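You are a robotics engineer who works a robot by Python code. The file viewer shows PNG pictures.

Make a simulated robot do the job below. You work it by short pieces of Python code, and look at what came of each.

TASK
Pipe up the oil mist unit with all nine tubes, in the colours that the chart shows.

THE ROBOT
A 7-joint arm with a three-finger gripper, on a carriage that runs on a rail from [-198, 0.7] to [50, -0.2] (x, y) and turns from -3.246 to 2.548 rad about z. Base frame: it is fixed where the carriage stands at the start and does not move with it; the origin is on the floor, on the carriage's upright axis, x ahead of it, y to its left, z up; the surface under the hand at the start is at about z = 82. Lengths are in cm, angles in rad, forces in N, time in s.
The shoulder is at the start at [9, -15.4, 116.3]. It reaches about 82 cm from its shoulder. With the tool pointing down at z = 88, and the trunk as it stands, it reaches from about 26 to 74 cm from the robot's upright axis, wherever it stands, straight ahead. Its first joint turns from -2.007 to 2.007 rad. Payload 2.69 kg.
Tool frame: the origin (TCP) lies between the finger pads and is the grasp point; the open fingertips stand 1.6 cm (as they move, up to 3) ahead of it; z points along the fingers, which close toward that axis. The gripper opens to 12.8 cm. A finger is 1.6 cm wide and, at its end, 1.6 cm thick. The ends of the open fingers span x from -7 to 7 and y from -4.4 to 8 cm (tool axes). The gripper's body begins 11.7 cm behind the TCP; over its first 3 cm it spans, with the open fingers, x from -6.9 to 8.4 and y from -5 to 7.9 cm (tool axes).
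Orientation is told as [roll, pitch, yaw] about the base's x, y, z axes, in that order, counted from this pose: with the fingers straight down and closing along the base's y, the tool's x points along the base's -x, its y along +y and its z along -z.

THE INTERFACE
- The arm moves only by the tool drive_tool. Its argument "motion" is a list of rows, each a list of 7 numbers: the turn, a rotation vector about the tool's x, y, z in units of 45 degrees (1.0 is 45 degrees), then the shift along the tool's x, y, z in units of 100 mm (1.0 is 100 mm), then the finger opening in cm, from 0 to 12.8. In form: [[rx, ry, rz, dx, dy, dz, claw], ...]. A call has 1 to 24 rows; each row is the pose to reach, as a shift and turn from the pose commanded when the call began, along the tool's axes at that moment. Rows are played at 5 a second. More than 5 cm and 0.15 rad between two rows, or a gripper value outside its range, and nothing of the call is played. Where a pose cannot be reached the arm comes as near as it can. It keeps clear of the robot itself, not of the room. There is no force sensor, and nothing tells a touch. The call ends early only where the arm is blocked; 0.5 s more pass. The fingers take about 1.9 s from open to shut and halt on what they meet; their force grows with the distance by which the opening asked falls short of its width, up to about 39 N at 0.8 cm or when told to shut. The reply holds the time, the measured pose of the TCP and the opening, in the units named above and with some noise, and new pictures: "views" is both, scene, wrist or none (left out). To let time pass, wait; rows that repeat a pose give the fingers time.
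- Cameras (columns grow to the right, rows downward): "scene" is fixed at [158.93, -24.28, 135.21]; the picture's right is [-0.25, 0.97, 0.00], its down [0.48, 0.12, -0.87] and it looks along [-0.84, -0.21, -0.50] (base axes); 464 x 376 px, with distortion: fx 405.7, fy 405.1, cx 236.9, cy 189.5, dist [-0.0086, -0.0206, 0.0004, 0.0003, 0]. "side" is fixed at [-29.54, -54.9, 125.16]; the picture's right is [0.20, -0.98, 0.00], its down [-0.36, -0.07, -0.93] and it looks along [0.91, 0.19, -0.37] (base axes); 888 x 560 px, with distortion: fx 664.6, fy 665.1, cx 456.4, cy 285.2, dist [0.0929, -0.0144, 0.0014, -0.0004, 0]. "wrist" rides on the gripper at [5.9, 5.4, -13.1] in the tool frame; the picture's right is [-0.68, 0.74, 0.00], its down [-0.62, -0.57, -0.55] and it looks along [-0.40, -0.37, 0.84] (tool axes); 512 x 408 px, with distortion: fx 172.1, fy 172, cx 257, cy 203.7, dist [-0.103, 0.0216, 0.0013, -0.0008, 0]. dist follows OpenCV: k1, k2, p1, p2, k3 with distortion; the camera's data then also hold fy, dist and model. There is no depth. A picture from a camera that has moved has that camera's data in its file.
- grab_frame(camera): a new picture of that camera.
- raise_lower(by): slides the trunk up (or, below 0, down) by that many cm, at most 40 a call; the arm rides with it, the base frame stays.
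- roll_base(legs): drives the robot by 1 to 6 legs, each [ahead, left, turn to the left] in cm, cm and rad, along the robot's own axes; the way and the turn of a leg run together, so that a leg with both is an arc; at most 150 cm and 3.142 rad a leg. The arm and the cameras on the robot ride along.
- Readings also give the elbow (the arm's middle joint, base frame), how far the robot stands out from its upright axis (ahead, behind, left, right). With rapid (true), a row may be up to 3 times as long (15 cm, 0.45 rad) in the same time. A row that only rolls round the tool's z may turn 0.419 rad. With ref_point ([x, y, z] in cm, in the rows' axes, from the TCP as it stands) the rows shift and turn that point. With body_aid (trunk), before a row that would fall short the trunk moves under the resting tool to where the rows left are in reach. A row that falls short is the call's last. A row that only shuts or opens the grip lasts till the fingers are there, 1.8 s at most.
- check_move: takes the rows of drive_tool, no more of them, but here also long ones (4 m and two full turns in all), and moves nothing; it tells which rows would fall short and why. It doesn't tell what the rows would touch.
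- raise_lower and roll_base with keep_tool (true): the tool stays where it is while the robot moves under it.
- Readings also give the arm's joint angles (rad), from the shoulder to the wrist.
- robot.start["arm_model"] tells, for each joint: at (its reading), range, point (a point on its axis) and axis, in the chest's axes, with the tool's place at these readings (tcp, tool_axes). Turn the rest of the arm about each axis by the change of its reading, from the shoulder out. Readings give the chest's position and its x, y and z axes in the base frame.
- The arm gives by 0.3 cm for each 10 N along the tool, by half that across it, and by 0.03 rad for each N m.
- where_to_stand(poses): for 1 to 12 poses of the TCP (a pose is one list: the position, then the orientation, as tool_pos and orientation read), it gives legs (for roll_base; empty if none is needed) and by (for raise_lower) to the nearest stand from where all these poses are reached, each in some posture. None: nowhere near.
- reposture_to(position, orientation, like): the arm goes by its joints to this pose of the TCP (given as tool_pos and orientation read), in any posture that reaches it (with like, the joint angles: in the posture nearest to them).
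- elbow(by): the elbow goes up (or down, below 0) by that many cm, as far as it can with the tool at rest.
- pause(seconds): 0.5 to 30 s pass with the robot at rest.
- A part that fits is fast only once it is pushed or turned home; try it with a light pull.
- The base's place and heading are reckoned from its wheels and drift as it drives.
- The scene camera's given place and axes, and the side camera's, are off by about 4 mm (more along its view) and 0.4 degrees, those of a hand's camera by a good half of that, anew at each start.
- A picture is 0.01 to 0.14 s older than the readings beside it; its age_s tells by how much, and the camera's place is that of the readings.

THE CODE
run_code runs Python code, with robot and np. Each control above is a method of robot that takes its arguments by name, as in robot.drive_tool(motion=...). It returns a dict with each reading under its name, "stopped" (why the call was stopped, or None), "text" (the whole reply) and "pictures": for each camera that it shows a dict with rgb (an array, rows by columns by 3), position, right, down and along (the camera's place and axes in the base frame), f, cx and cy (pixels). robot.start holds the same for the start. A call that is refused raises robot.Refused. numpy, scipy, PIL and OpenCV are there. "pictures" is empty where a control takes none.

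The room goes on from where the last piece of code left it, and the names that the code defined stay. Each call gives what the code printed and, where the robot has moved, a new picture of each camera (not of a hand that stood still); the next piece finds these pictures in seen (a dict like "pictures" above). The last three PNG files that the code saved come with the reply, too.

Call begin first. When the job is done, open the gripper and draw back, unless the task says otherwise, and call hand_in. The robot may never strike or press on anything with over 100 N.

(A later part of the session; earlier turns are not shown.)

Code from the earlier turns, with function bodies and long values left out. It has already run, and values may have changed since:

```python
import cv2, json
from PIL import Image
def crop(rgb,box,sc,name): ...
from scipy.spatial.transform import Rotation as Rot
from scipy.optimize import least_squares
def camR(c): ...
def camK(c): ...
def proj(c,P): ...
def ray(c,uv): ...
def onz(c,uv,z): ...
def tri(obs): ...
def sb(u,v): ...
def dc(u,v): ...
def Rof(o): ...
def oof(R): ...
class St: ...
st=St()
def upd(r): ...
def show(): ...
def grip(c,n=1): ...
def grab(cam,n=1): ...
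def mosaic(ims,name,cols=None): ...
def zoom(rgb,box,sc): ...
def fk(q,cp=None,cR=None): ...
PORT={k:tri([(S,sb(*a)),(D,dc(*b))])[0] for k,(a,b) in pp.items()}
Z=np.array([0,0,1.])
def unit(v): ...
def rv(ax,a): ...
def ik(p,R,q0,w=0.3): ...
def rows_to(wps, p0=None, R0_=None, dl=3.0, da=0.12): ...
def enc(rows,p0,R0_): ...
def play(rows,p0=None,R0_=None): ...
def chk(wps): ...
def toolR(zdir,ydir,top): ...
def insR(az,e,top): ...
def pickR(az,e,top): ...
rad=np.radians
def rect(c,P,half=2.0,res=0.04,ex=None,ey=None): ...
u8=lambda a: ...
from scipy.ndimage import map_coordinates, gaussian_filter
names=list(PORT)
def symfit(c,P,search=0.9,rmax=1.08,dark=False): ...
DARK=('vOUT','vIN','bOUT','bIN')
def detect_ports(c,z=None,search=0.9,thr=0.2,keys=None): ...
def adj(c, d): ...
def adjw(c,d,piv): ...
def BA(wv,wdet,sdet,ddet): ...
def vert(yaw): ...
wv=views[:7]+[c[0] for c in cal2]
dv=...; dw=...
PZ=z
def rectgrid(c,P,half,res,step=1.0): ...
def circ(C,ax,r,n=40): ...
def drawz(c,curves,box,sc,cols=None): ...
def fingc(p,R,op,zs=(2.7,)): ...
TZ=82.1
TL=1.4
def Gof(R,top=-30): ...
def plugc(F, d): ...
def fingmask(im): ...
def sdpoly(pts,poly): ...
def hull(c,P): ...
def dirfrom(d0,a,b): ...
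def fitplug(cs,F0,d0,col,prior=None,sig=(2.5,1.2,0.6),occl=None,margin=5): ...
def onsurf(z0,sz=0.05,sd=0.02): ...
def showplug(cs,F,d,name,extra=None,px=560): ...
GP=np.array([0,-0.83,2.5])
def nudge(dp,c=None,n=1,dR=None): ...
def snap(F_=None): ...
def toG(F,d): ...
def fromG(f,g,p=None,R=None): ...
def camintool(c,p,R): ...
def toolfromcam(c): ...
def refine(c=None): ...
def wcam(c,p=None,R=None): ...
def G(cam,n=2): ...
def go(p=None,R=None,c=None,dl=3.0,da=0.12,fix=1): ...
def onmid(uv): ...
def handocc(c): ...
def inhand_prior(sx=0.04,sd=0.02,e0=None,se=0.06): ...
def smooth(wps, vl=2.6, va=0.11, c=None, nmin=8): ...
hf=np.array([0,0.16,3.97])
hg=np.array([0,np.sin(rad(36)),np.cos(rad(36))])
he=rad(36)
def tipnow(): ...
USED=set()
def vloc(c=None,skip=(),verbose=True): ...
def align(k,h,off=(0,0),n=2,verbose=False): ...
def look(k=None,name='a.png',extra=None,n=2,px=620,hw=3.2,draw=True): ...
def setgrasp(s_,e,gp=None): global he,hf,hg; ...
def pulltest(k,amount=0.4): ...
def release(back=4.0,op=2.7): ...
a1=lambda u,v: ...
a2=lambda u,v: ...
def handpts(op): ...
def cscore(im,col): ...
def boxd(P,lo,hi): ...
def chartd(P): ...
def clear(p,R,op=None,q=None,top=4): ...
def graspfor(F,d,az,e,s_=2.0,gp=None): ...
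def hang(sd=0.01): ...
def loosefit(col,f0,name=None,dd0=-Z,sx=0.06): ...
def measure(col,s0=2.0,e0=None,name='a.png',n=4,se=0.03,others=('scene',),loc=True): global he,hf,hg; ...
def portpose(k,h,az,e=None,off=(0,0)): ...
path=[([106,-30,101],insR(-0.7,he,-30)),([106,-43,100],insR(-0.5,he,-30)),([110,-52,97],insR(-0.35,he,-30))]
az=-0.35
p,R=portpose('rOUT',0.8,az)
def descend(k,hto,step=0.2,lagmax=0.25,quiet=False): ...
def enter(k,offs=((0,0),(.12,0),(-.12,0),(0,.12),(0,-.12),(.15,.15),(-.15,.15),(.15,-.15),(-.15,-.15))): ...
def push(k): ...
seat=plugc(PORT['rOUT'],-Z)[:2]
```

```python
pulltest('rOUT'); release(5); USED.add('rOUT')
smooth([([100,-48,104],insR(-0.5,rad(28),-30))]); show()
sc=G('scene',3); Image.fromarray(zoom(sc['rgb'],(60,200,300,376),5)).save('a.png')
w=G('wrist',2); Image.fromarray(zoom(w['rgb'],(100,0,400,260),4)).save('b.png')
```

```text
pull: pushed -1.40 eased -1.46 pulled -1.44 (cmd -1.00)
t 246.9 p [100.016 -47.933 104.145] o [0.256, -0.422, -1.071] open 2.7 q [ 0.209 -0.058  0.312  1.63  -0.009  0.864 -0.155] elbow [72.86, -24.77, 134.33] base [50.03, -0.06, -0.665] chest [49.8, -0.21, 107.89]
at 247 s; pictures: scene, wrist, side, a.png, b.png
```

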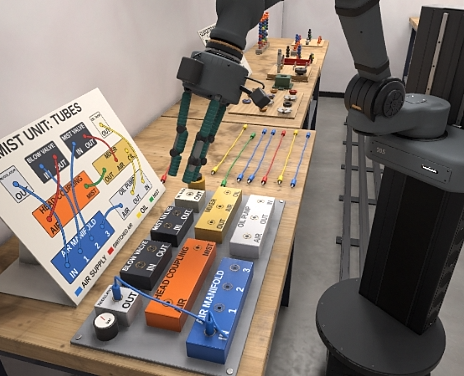

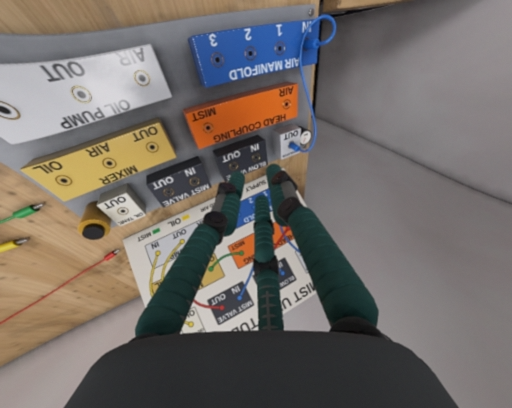

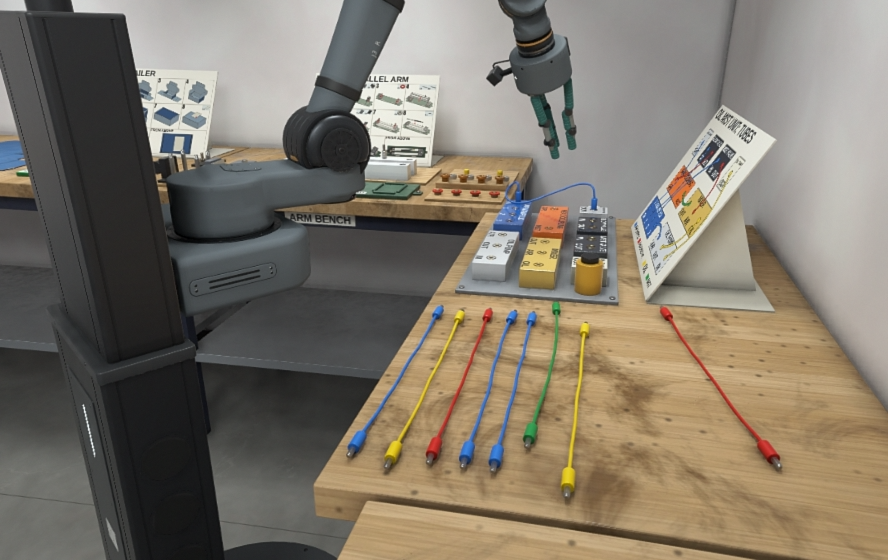

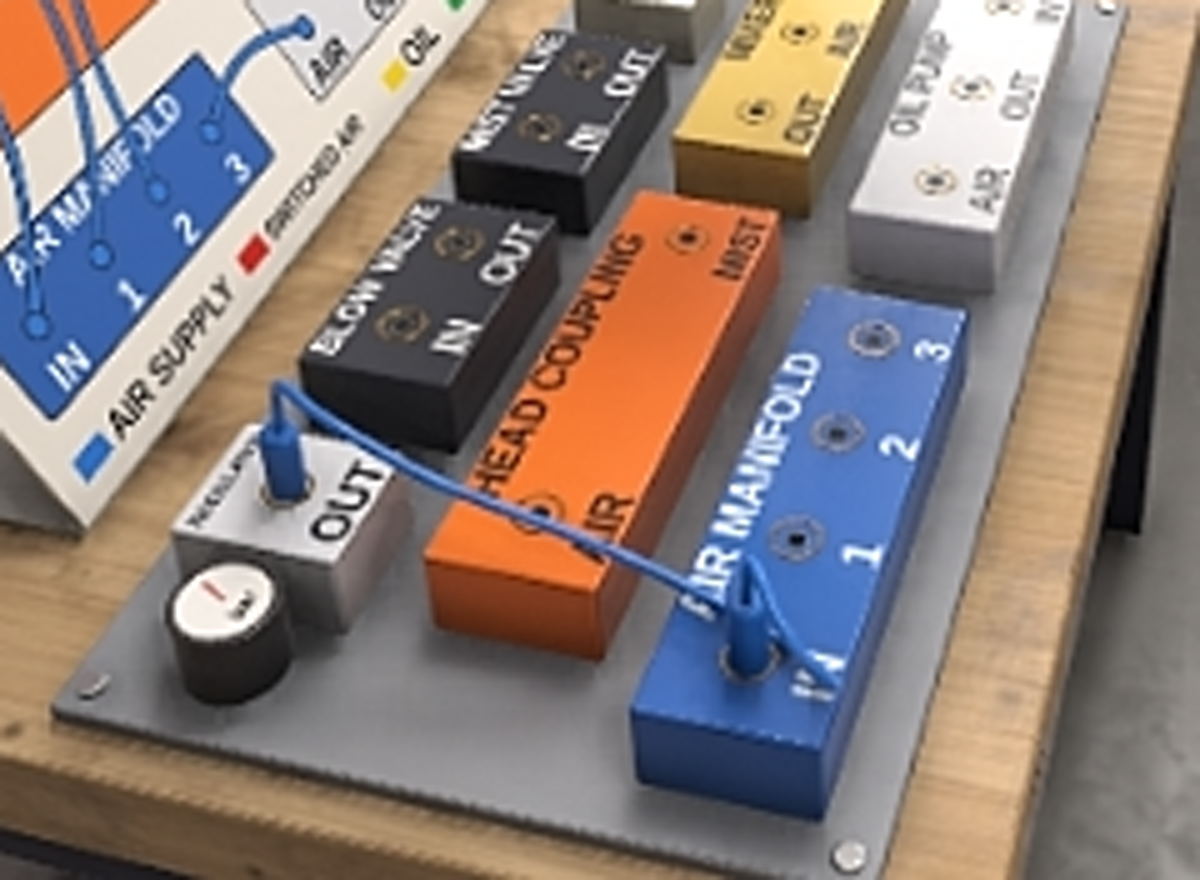

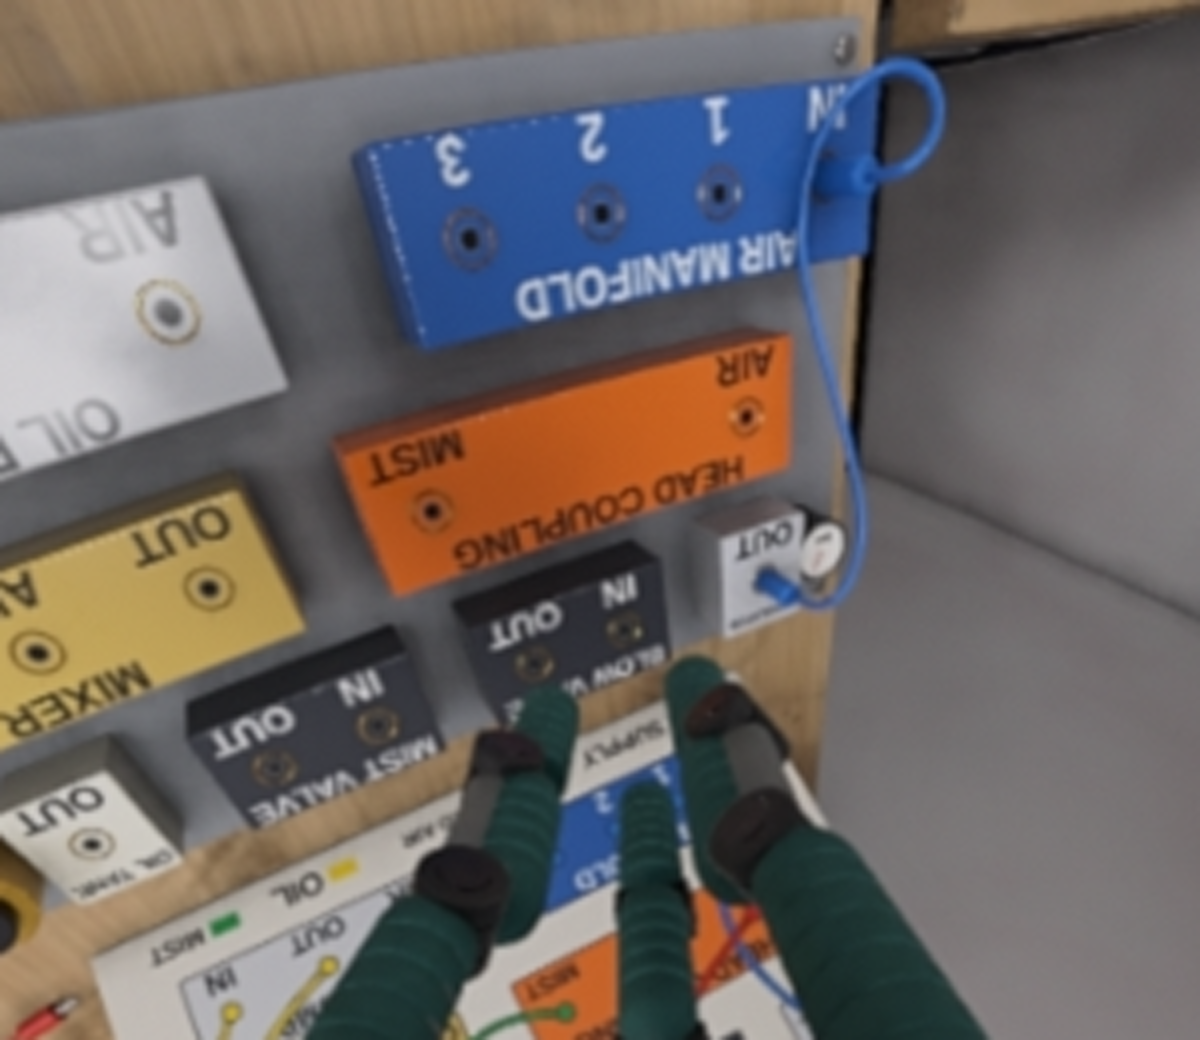

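```python
D4=G('side',3)
Image.fromarray(rectgrid(D4,[29,-46,82.74],(7,16),0.035,2)).save('a.png')
def sidefit(uv,col,dd0=(-1,0,0),c=None):
    c=c or D4; P=onz(c,uv,82.74)[0]; d0=unit(dd0)
    F,d,er=fitplug([c],P+d0*1.2,d0,col,onsurf(82.74,0.01,0.01)); return F,d,er
NEAR={}
for nm,uv,col in [('b1',(357,441),'b'),('y2',(393,453),'y'),('r3',(434,447),'r'),('b4',(468,452),'b'),('b5',(497,455),'b'),('g6',(531,432),'g'),('y7',(569,480),'y'),('r9',(768,451),'r')]:
    NEAR[nm]=sidefit(uv,col); print(nm,*NEAR[nm])
ep=rad(32)
def pickpose(F,d,s_=2.1,e=None):
    R=pickR(np.arctan2(d[1],d[0]),e or ep,-30); P=F-d*s_; P[2]=TZ+0.74; return P-Gof(R)@GP,R
F,d,_=NEAR['b1']; pg,R=pickpose(F,d)
path=[([66,-50,103],insR(-0.2,rad(12),-30)),([42,-46,99],pickR(np.pi,rad(70),-30)),(pg-d*6+Z*3,R)]
print(chk(path+[(pg,R)]))
```

```text
b1 [ 26.841 -32.095  82.758] [-1.     0.     0.014] 0.09537909788484158
y2 [ 25.706 -36.486  82.758] [-0.999 -0.031  0.014] 0.09314240866575314
r3 [ 27.21  -40.489  82.753] [-1.    -0.013  0.01 ] 0.07321382805070982
b4 [ 27.228 -44.038  82.781] [-0.999 -0.015  0.032] 0.0971179848600579
b5 [ 27.249 -47.101  82.756] [-1.    -0.004  0.012] 0.0907667629111138
g6 [ 32.053 -50.122  82.748] [-0.999  0.048  0.006] 0.09066191624896519
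y7 [ 24.849 -54.546  82.768] [-1.     0.01   0.021] 0.07561993524799385
r9 [ 33.95  -74.654  82.784] [-0.984 -0.173  0.034] 0.08538624420409885
every row is in reach
at 247 s; pictures: scene, wrist, side, a.png
```

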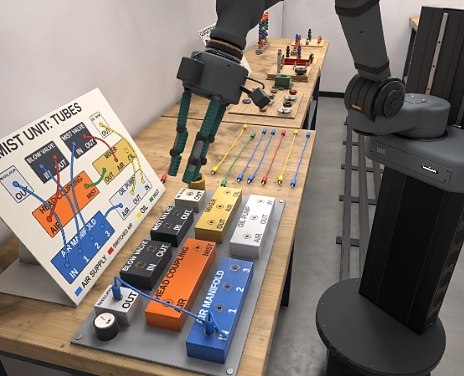

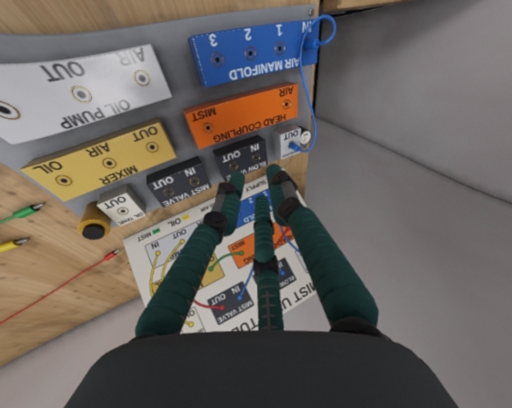

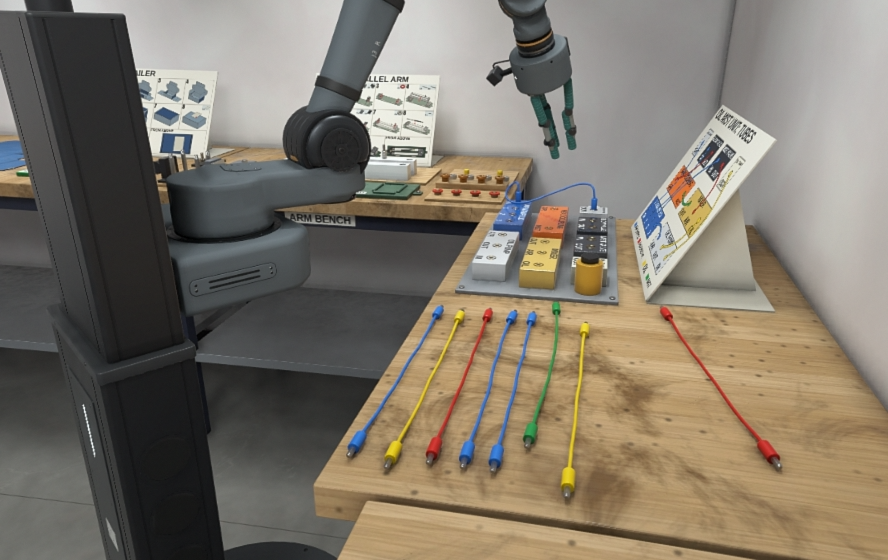

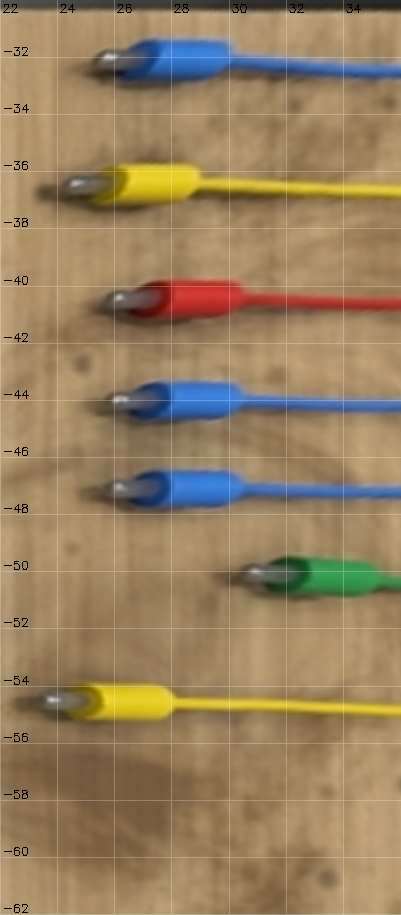

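```python
grip(2.4,1)
smooth(path); show()
def wristfit(F,d,col,name='a.png',extra=[]):
    c=G('wrist',3); d0=d.copy()
    F,d,er=fitplug([c],F,d,col,lambda F1,d1:np.r_[onsurf(82.72,0.004,0.004)(F1,d1),(d1-d0)[:2]/0.03],occl=handocc,sig=(2,1.2,.6)); print('wrist',F,d,round(er,2))
    showplug([c]+extra,F,d,name,px=480); return F,d
F,d=wristfit(F,d,'b',extra=[D4])
```

```text
t 257.3 p [ 36.44  -32.265  87.924] o [-0.676, 0.829, -0.824] open 2.46 q [ 1.574 -1.445  0.728  2.538 -1.155  1.091  0.335] elbow [59.87, -31.69, 126.18] base [50.03, -0.06, -0.665] chest [49.81, -0.21, 107.03]
wrist [ 26.749 -32.122  82.719] [-1.     0.006 -0.001] 0.1
at 257 s; pictures: scene, wrist, side, a.png
```

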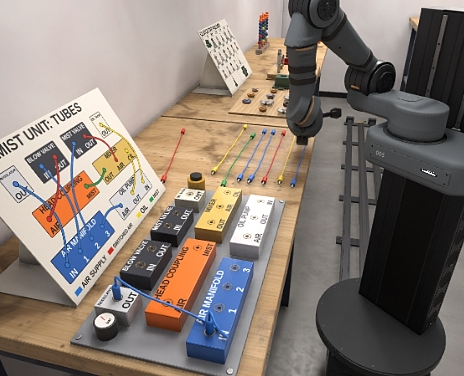

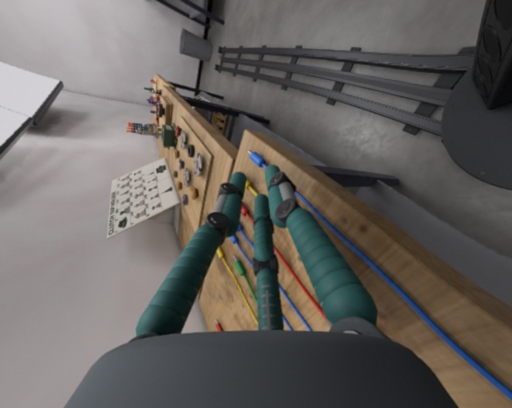

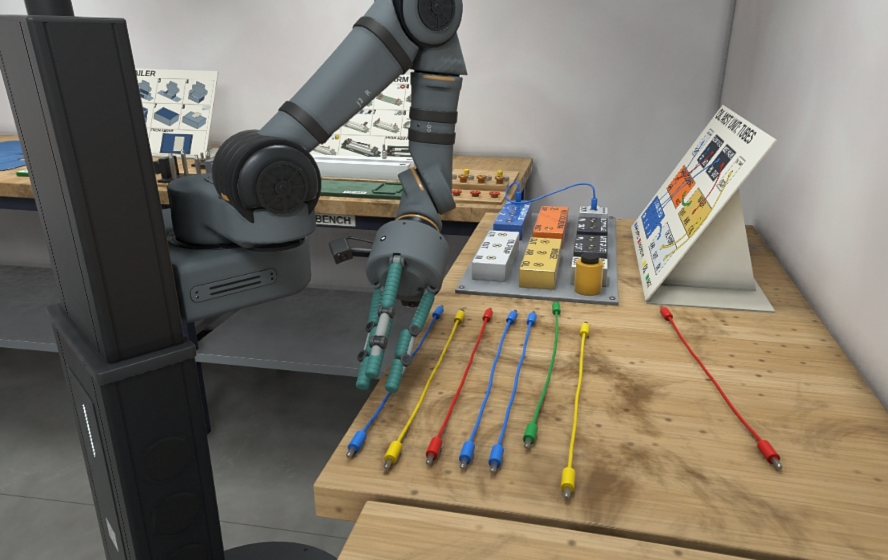

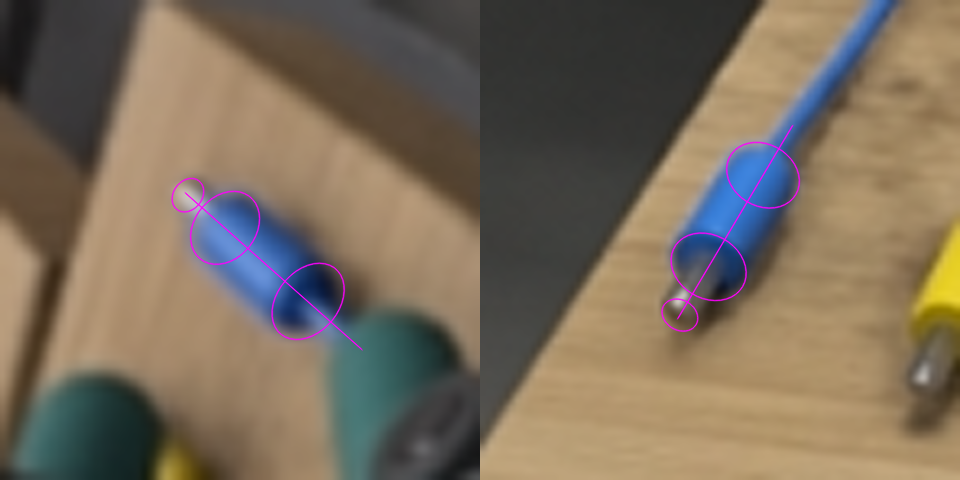

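```python
def tablepick(F,d,col,s_=2.1):
    pg,R=pickpose(F,d,s_); smooth([(pg+Z*2.0-d*0.5,R),(pg+Z*0.9,R)],vl=1.5); 
    F2,d2=wristfit(F,d,col,name='b.png')
    if np.linalg.norm(F2-F)<0.45: F=(F+F2)/2
    pg,R=pickpose(F,d,s_); go(pg+Z*0.6,R,dl=0.5,fix=0); refine()
    nudge((pg-Z*0.1-st.p),n=2); refine(); print('down',(st.p-pg).round(2))
    grip(1.9,1); grip(1.3,2); grip(0,1); print('open',st.open)
    if not 1.5<st.open<1.9: return False
    nudge([0,0,3.5],n=5); refine(); setgrasp(s_,ep)
    measure(col,s_,ep,others=('side',),loc=False); return True
ok=tablepick(F,d,'b')
```

```text
wrist [ 27.217 -31.945  82.72 ] [-1.     0.005  0.   ] 0.14
down [0.11 0.05 0.16]
open 1.7
f [-0.125 -0.041  4.076] e 32.0 lat -1.2 tip x -0.15 n -2.19 s 4.63 pinch s 1.49 z 2.82 3rd clear -0.17 err 0.17 open 1.68
at 264 s; pictures: scene, wrist, side, b.png, a.png
```

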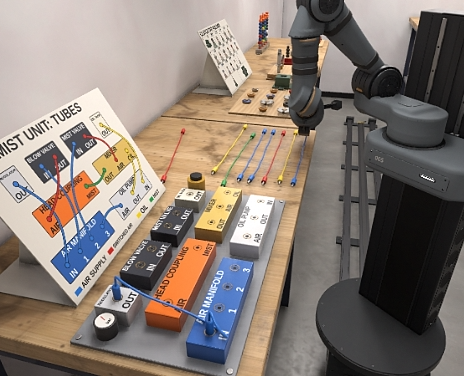

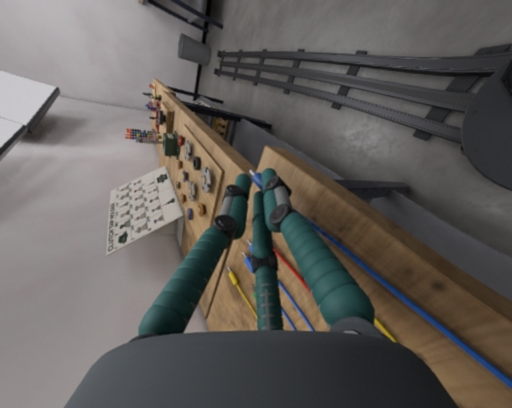

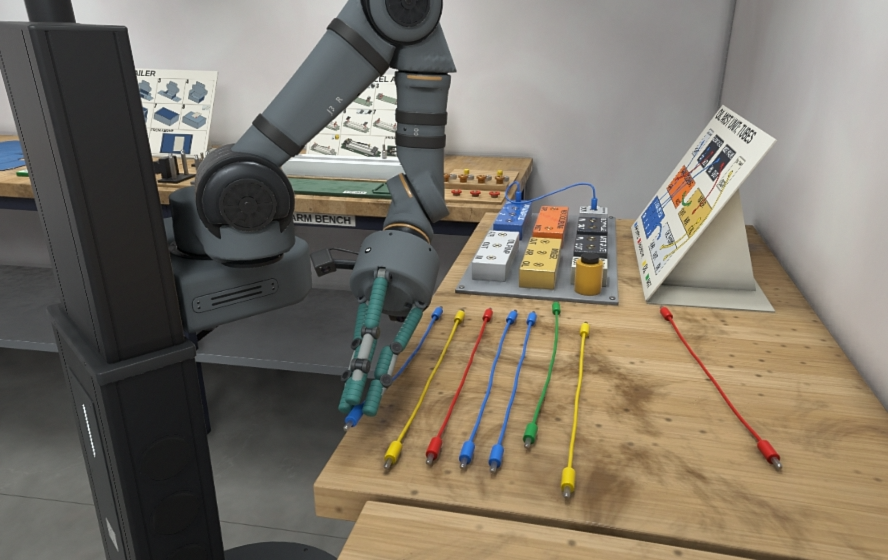

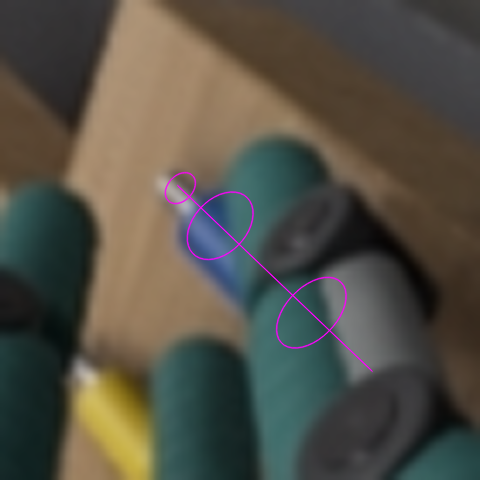

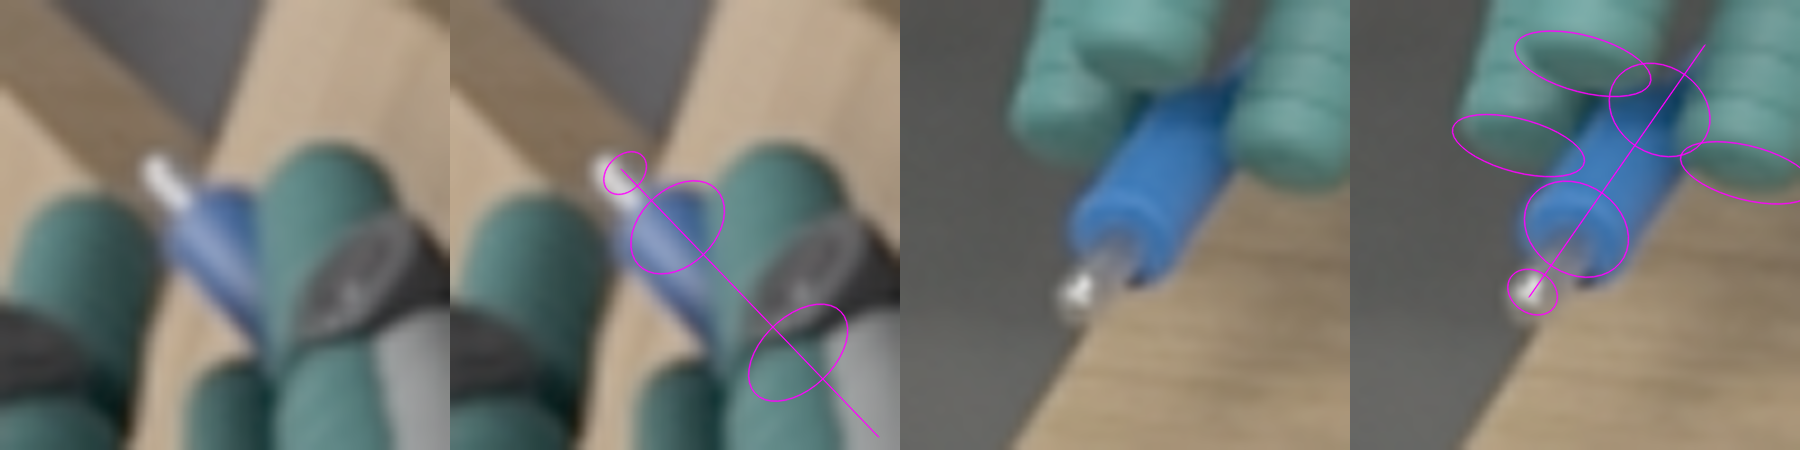

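```python
setgrasp(2.1,ep)
def liftpath(y0,x0=30):
    y1=min(y0,-35)
    return [([x0+6,y0*.5+y1*.5,98],pickR(np.pi,rad(45),-30)),([x0+15,y1,108],pickR(np.pi,rad(85),-30)),([x0+25,y1,115],insR(0,rad(12),-30)),([68,y1*.7-33*.3,119],insR(-0.2,rad(28),-30))]
path=liftpath(-32.1)+[([88,-32,118],insR(-0.1,he,-30)),([103,-24,116],insR(0.1,he,-30))]
print(chk(path))
smooth(path[:4]); show(); a=G('side',1)['rgb'][0:500,300:700]
smooth(path[4:]); show(); mosaic([a],'a.png')
```

```text
every row is in reach
t 271.7 p [ 68.006 -34.267 118.925] o [0.258, -0.416, -0.768] open 1.67 q [ 1.555 -1.25  -0.237  1.569 -0.204  1.756 -0.78 ] elbow [43.26, -13.66, 134.83] base [50.03, -0.06, -0.665] chest [49.68, -0.09, 106.04]
t 277.0 p [103.054 -24.025 116.028] o [0.301, -0.483, -0.503] open 1.73 q [ 0.894 -1.391  0.3    1.098 -0.26   1.421 -0.164] elbow [66.09, -21.57, 132.44] base [50.03, -0.06, -0.665] chest [49.76, -0.2, 105.92]
at 277 s; pictures: scene, wrist, side, a.png
```

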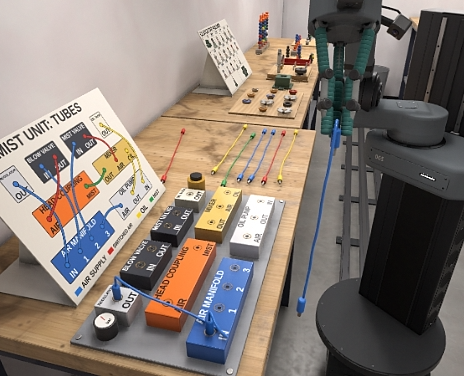

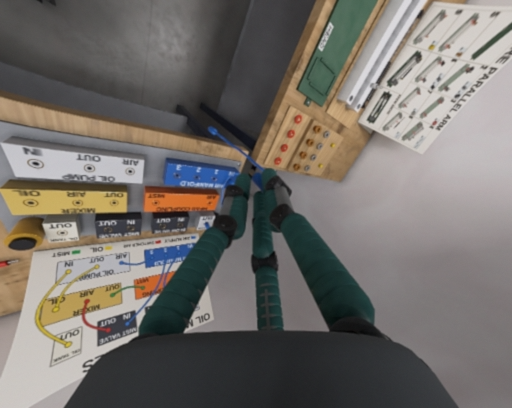

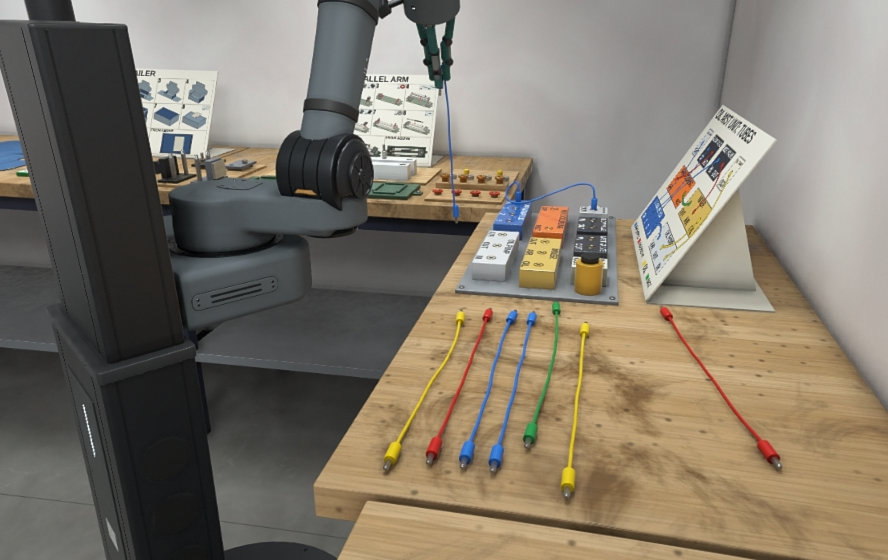

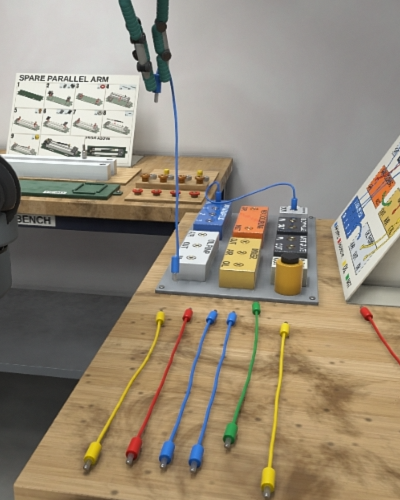

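```python
def meas_spot(col,x=103,s0=2.1):
    path=[([x,-21,98],insR(-0.5,he,-30))]; smooth(path); upd(robot.pause(seconds=1))
    measure(col,s0,ep,others=('scene','side'),name='b.png')
meas_spot('b'); show()
```

```text
vloc ['pIN', 'pOUT', 'vIN'] [ 0.09 -0.02  0.05] [-1.1 -0.2  1.2] res 0.2
f [-0.017  0.029  4.176] e 32.8 lat -1.8 tip x -0.05 n -2.17 s 4.76 pinch s 1.59 z 2.84 3rd clear -0.09 err 0.25 open 1.73
t 284.9 p [103.124 -21.02   97.988] o [0.301, -0.471, -1.097] open 1.73 q [ 1.192 -1.984  0.545  1.466 -0.703  0.845  1.225] elbow [67.49, -16.68, 128.56] base [50.03, -0.06, -0.665] chest [49.72, -0.18, 105.86]
at 285 s; pictures: scene, wrist, side, b.png
```

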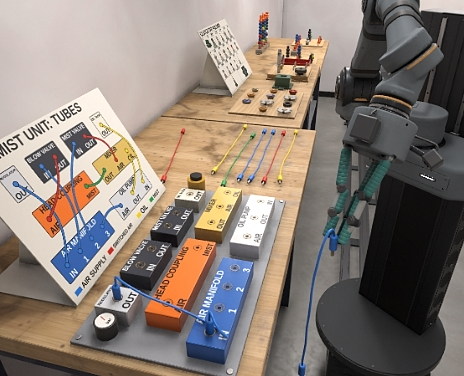

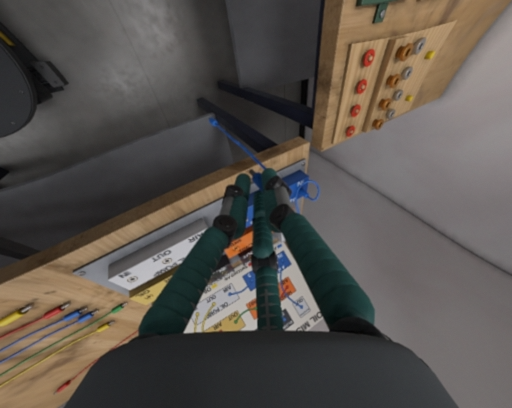

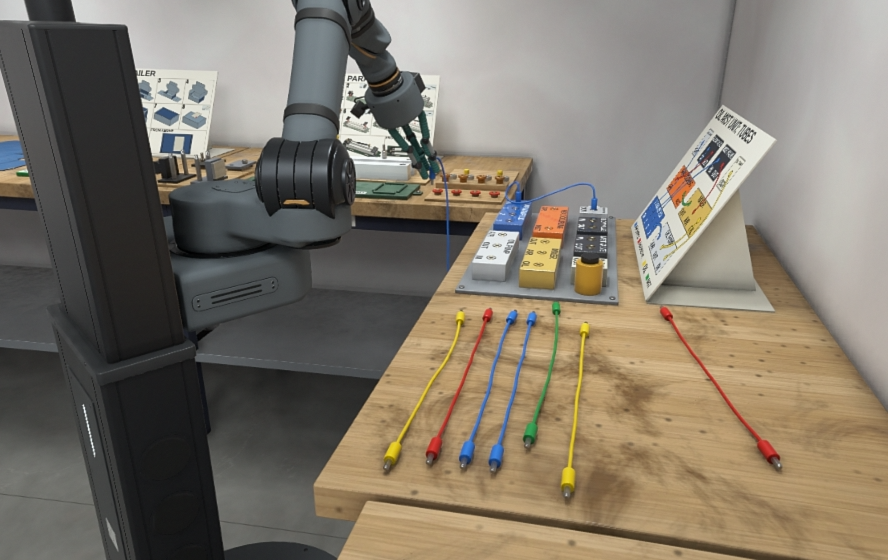

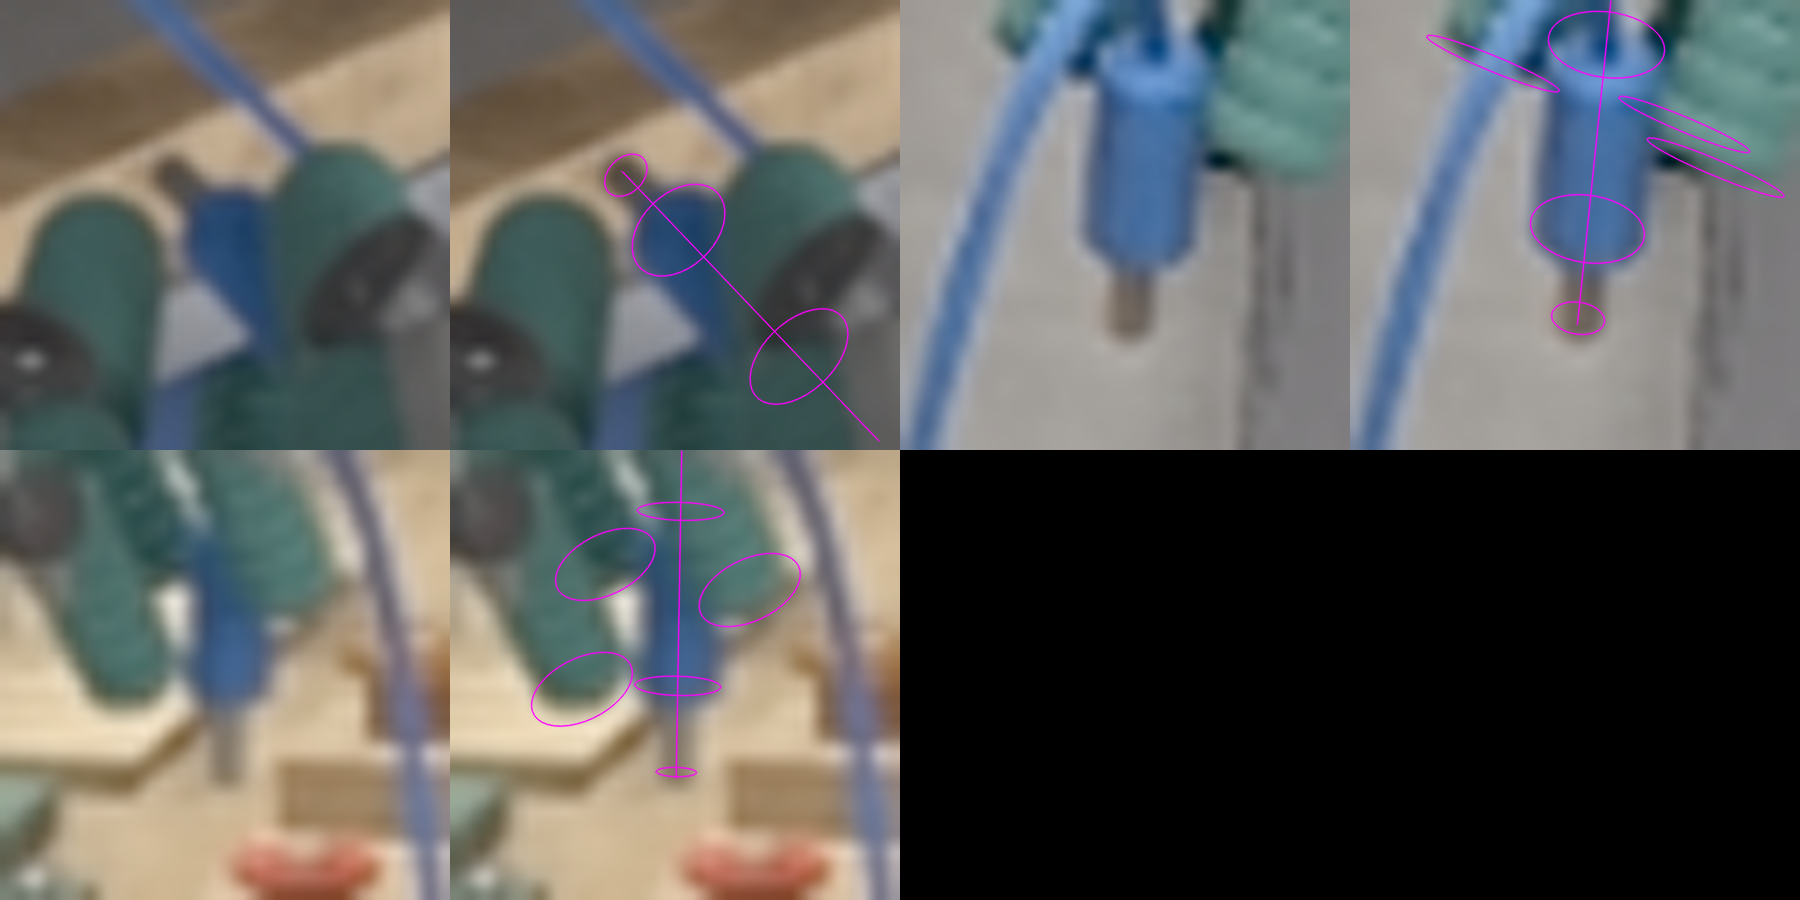

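```python
PL=2.5; hf=hf+hg*0.1
def approach(k,az,via=None,h=1.0):
    path=(via or [])+[portpose(k,4,az,off=(-1.5,0)),portpose(k,h,az)]
    print(chk(path+[portpose(k,-2.6,az)]),clear(*portpose(k,-1.4,az)))
    ok=smooth(path,vl=2); show()
    if ok: align(k,0.5); look(k,n=3)
approach('m1',0.1,via=[([105,-24,97],insR(0.1,he,-30))])
```

```text
every row is in reach [(0.6, 'blocks', 'fing'), (4.2, 'mIN', 'fing'), (4.7, 'bench', 'fing'), (8.8, 'frame', 'fing')]
t 289.7 p [112.109 -38.734  92.396] o [0.294, -0.501, -0.496] open 1.73 q [ 0.89  -1.112  0.853  1.103  0.202  0.834 -0.497] elbow [76.37, -29.76, 121.35] base [50.03, -0.06, -0.665] chest [49.77, -0.21, 105.18]
aligned [ 0.01 -0.06  0.55]
at 294 s; pictures: scene, wrist, side, a.png
```

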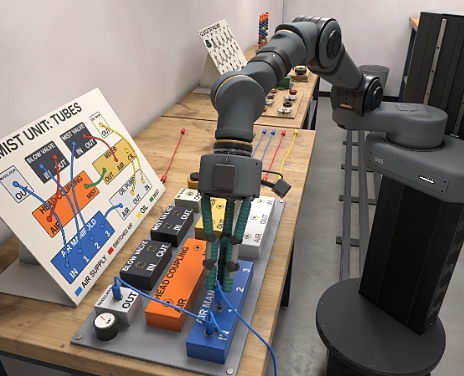

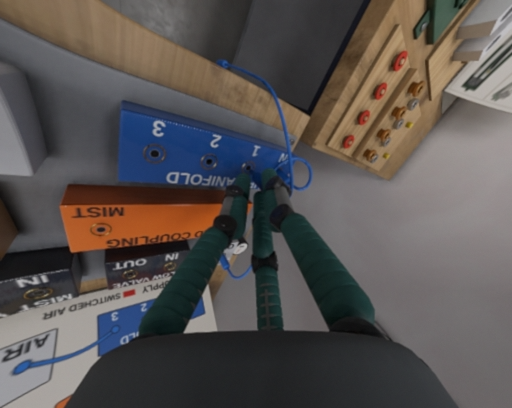

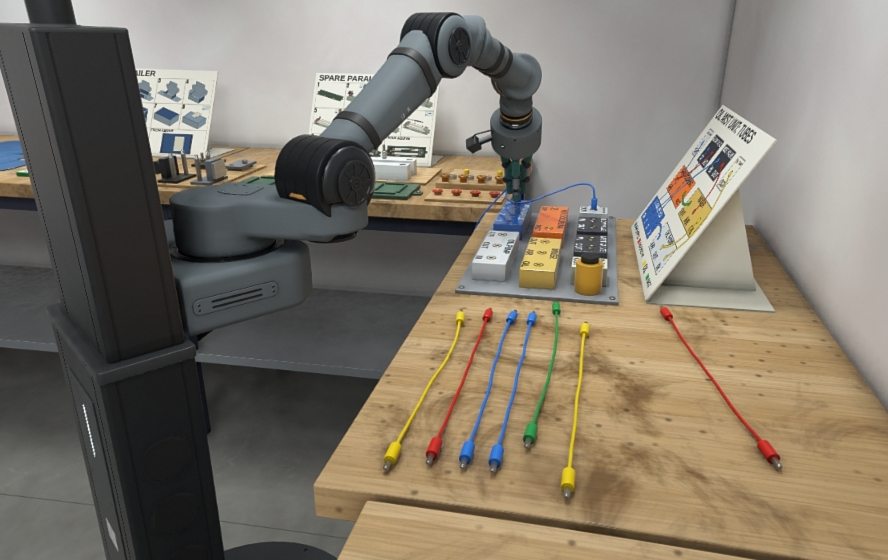

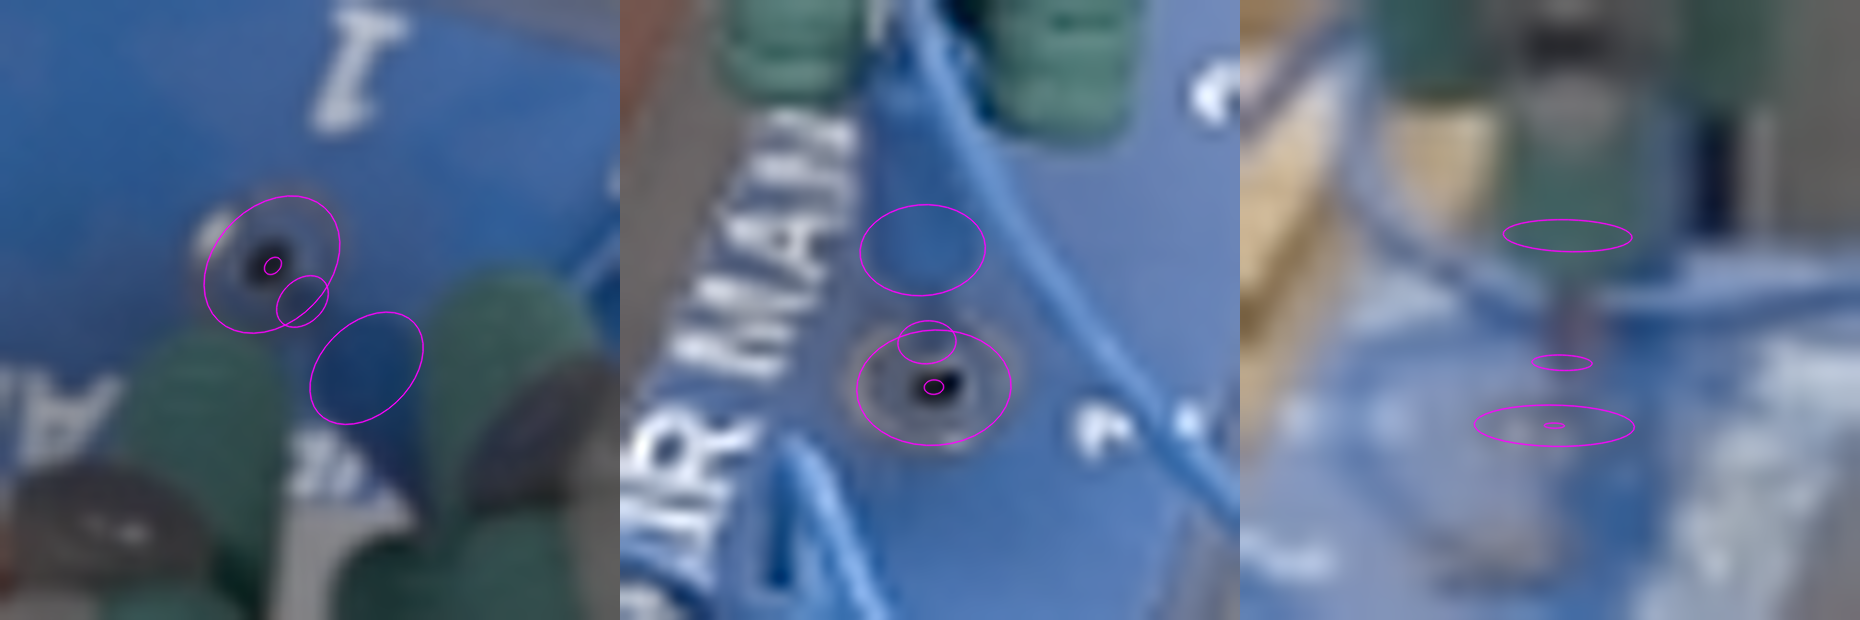

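```python
OFFS=np.array(((0,0),(.12,0),(-.12,0),(0,.12),(0,-.12),(.15,.15),(-.15,.15),(.15,-.15),(-.15,-.15)))
def insert(k,o=(0,0)):
    ok=enter(k,OFFS+o)
    if ok: push(k)
    look(k,n=3,extra=plugc(PORT[k],-Z)[:2]); return ok
insert('m1',(0,0.04))
```

```text
aligned [-0.01  0.04  0.31]
tip/lag 0.18/0.05 -0.09/-0.05 -0.26/-0.04 -0.31/0.08 -0.35/0.21 -0.52/0.22 -0.50/0.25 xy [0.03 0.  ] open 1.66
tip/lag -0.68/0.27 -0.66/0.49 -0.85/0.50 -0.92/0.63 -1.01/0.74 -1.30/0.65 -1.41/0.74 -1.53/0.82 -1.40/1.15 xy [0.08 0.04] open 1.73
at 307 s; pictures: scene, wrist, side, a.png
```

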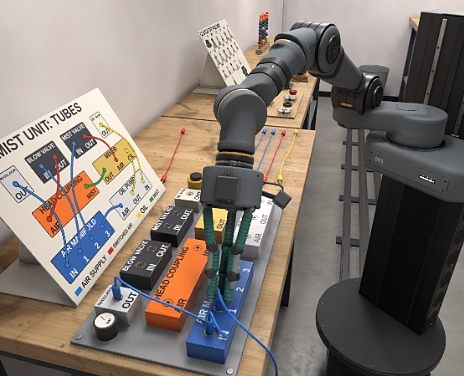

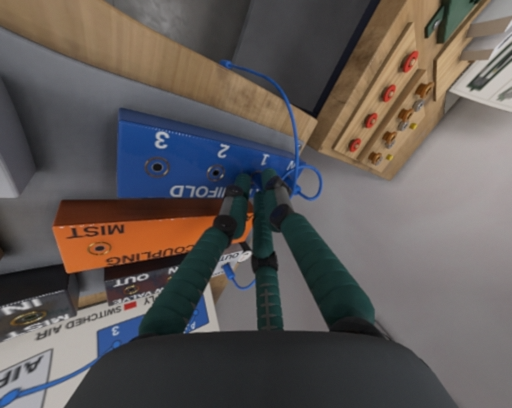

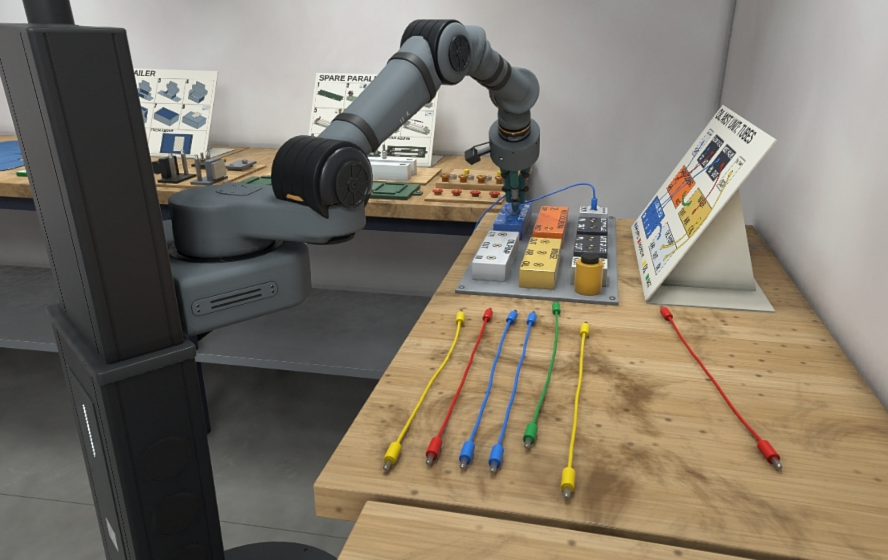

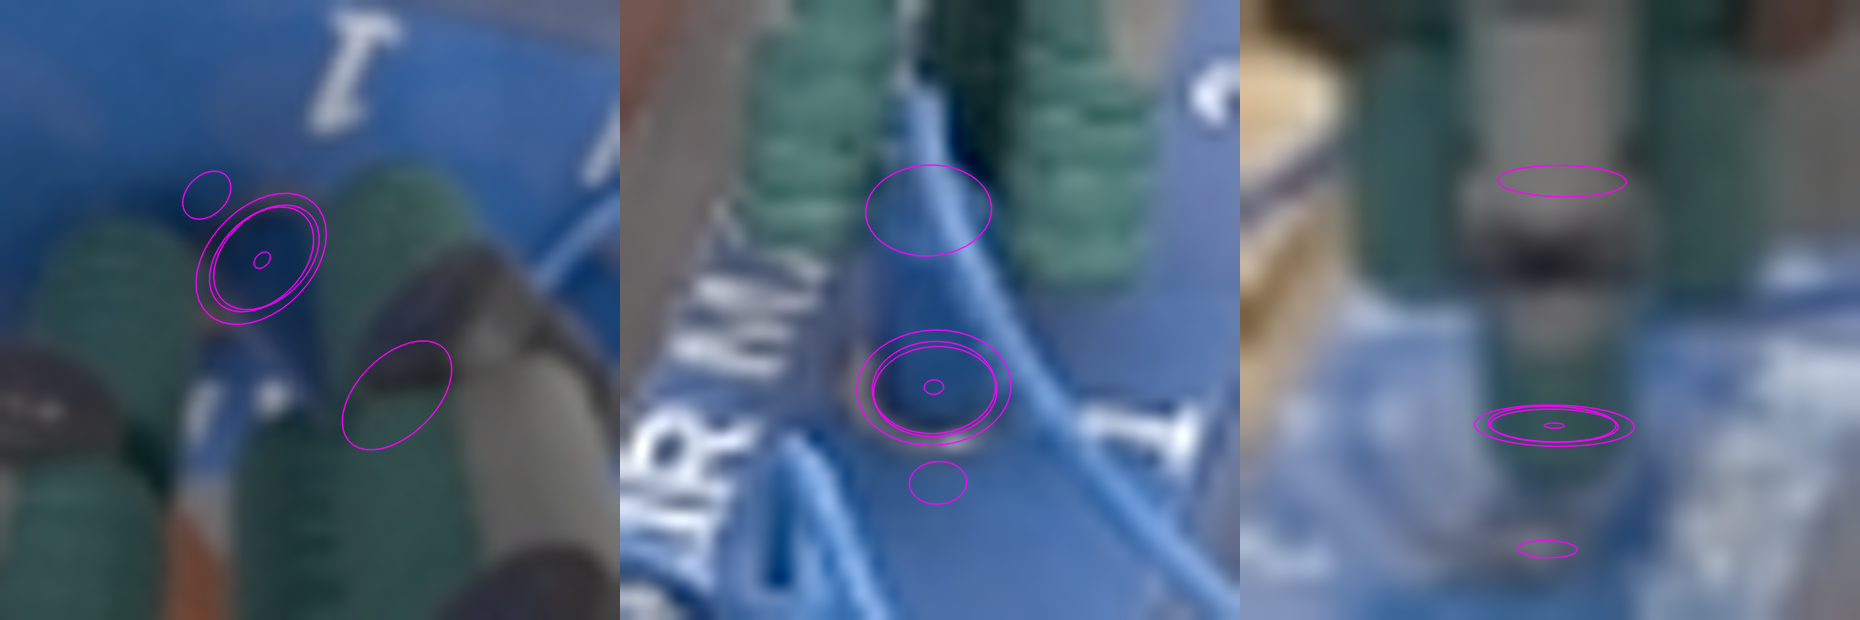

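```python
wvA=[adjw(adj(c,dw),v,c['tp']) for c,v in zip(wv,dv)]
BLK=[(77.6,97.2,'pIN'),(101.6,122.1,'m3'),(75.6,94.1,'xOIL'),(97.6,118.1,'hMIST'),(78.6,84.0,'tOUT'),(87.0,97.6,'vOUT'),(100.0,110.6,'bOUT'),(113.5,119.0,'rOUT')]
LM=[]; LH=1.05; LR=0.05
for x0,x1,k in BLK:
    for dy in (2.0,-2.05):
        for x in np.arange(x0+LH,x1-LH+.01,1.0):
            P=np.array([x,PORT[k][1]-0.004*(x-PORT[k][0])+dy,PZ]); cand=[]
            for c in wvA:
                q=(P-c['position'])@camR(c).T
                if q[2]<=0 or np.hypot(q[0],q[1])>1.5*q[2]: continue
                uv=proj(c,P+np.array([[0,0,0],[1,0,0],[0,1,0]])); 
                if not(20<uv[0,0]<492 and 20<uv[0,1]<315): continue
                im=rect(c,P,LH+.2,LR)
                if fingmask(im).mean()>0.0 or (im.max(2)<22).mean()>0.25 and k not in DARK: continue
                if 120<uv[0,0]<400 and uv[0,1]>135: continue
                cand.append((np.linalg.svd(uv[1:]-uv[0])[1][1],c))
            if len(cand)<1: continue
            sc,c=max(cand,key=lambda t:t[0]); T=gaussian_filter(rect(c,P,LH,LR).mean(2),1.0); gy,gx=np.gradient(T); ev=np.linalg.eigvalsh([[np.mean(gx*gx),np.mean(gx*gy)],[np.mean(gx*gy),np.mean(gy*gy)]])
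            if ev[0]>4 and sc>4 and (not LM or np.linalg.norm(LM[-1][0]-P)>1.5): LM.append((P,T.astype(np.float32),sc))
print(len(LM)); mosaic([cv2.cvtColor(u8(cv2.resize(l[1],None,fx=2,fy=2)),cv2.COLOR_GRAY2RGB) for l in LM],'b.png',16)
def lmdet(c,thr=0.9):
    out=[]
    for P,T,sc in LM:
        q=(P-c['position'])@camR(c).T
        if q[2]<=0 or np.hypot(q[0],q[1])>1.7*q[2]: continue
        uv=proj(c,P+np.array([[0,0,0],[1,0,0],[0,1,0]]))
        if not(15<uv[0,0]<497 and 15<uv[0,1]<320): continue
        s2=np.linalg.svd(uv[1:]-uv[0])[1][1]
        if s2<3.5: continue
        im=gaussian_filter(rect(c,P,LH+0.35,LR).mean(2),1.0).astype(np.float32); T2=gaussian_filter(T,np.sqrt(max((0.8/s2)**2-(0.8/sc)**2,1e-6))/LR)
        m=cv2.matchTemplate(im,T2,cv2.TM_CCOEFF_NORMED); j,i=np.unravel_index(m.argmax(),m.shape)
        if m[j,i]<thr or min(i,j)==0 or max(i,j)==m.shape[0]-1: continue
        sub=lambda a,b,c_:0.5*(a-c_)/(a-2*b+c_); n=m.shape[0]//2
        out.append((P,proj(c,P+[(i+sub(*m[j,i-1:i+2])-n)*LR,-(j+sub(*m[j-1:j+2,i])-n)*LR,0])[0]))
    return out
def vloc(c=None,skip=(),verbose=True):
    c=c or G('wrist',2); ks=[k for k in names if k not in USED and k not in skip]
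    d=detect_ports(c,search=0.3,thr=0.10,keys=ks); L=lmdet(c)
    if not d and not L: print('no landmarks seen'); return c
    P=np.array([PORT[k] for k in d]+[l[0] for l in L]); uv=np.array([d[k][2] for k in d]+[l[1] for l in L]); piv=c['tp']+c['tR']@[0,0,4]; sg=np.array([.2]*len(d)+[.35]*len(L))[:,None]
    f=lambda x:np.r_[((proj(adjw(c,x,piv),P)-uv)/sg).ravel(),x[:3]/0.08,x[3:]/0.0018]
    r=least_squares(f,np.zeros(6),loss='soft_l1'); x=r.x; M=Rot.from_rotvec(x[3:]).as_matrix()
    st.p=M@(c['tp']-piv)+piv+x[:3]; st.R=M@c['tR']
    if verbose: print(' vloc',list(d),len(L),x[:3].round(2),(x[3:]*1000).round(1),'rms',np.sqrt(np.mean(r.fun[:-6]**2)).round(2))
    return wcam(c)
vloc(skip=['m1']); print(tipnow()-PORT['m1'])
pulltest('m1'); release(4); USED.add('m1'); vloc()
cs=look('m1',n=3,extra=plugc(PORT['m1'],-Z)[:2])
```

```text
81
 vloc ['m3'] 15 [-0.04  0.02  0.04] [-1.   0.1  1. ] rms 0.62
[ 0.084  0.058 -1.357]
pull: pushed -1.36 eased -1.36 pulled -1.37 (cmd -0.96)
 vloc ['pAIR', 'hMIST', 'hAIR'] 15 [ 0.04  0.05 -0.06] [ 0.2 -0.5  0.5] rms 0.64
at 312 s; pictures: scene, wrist, side, b.png, a.png
```

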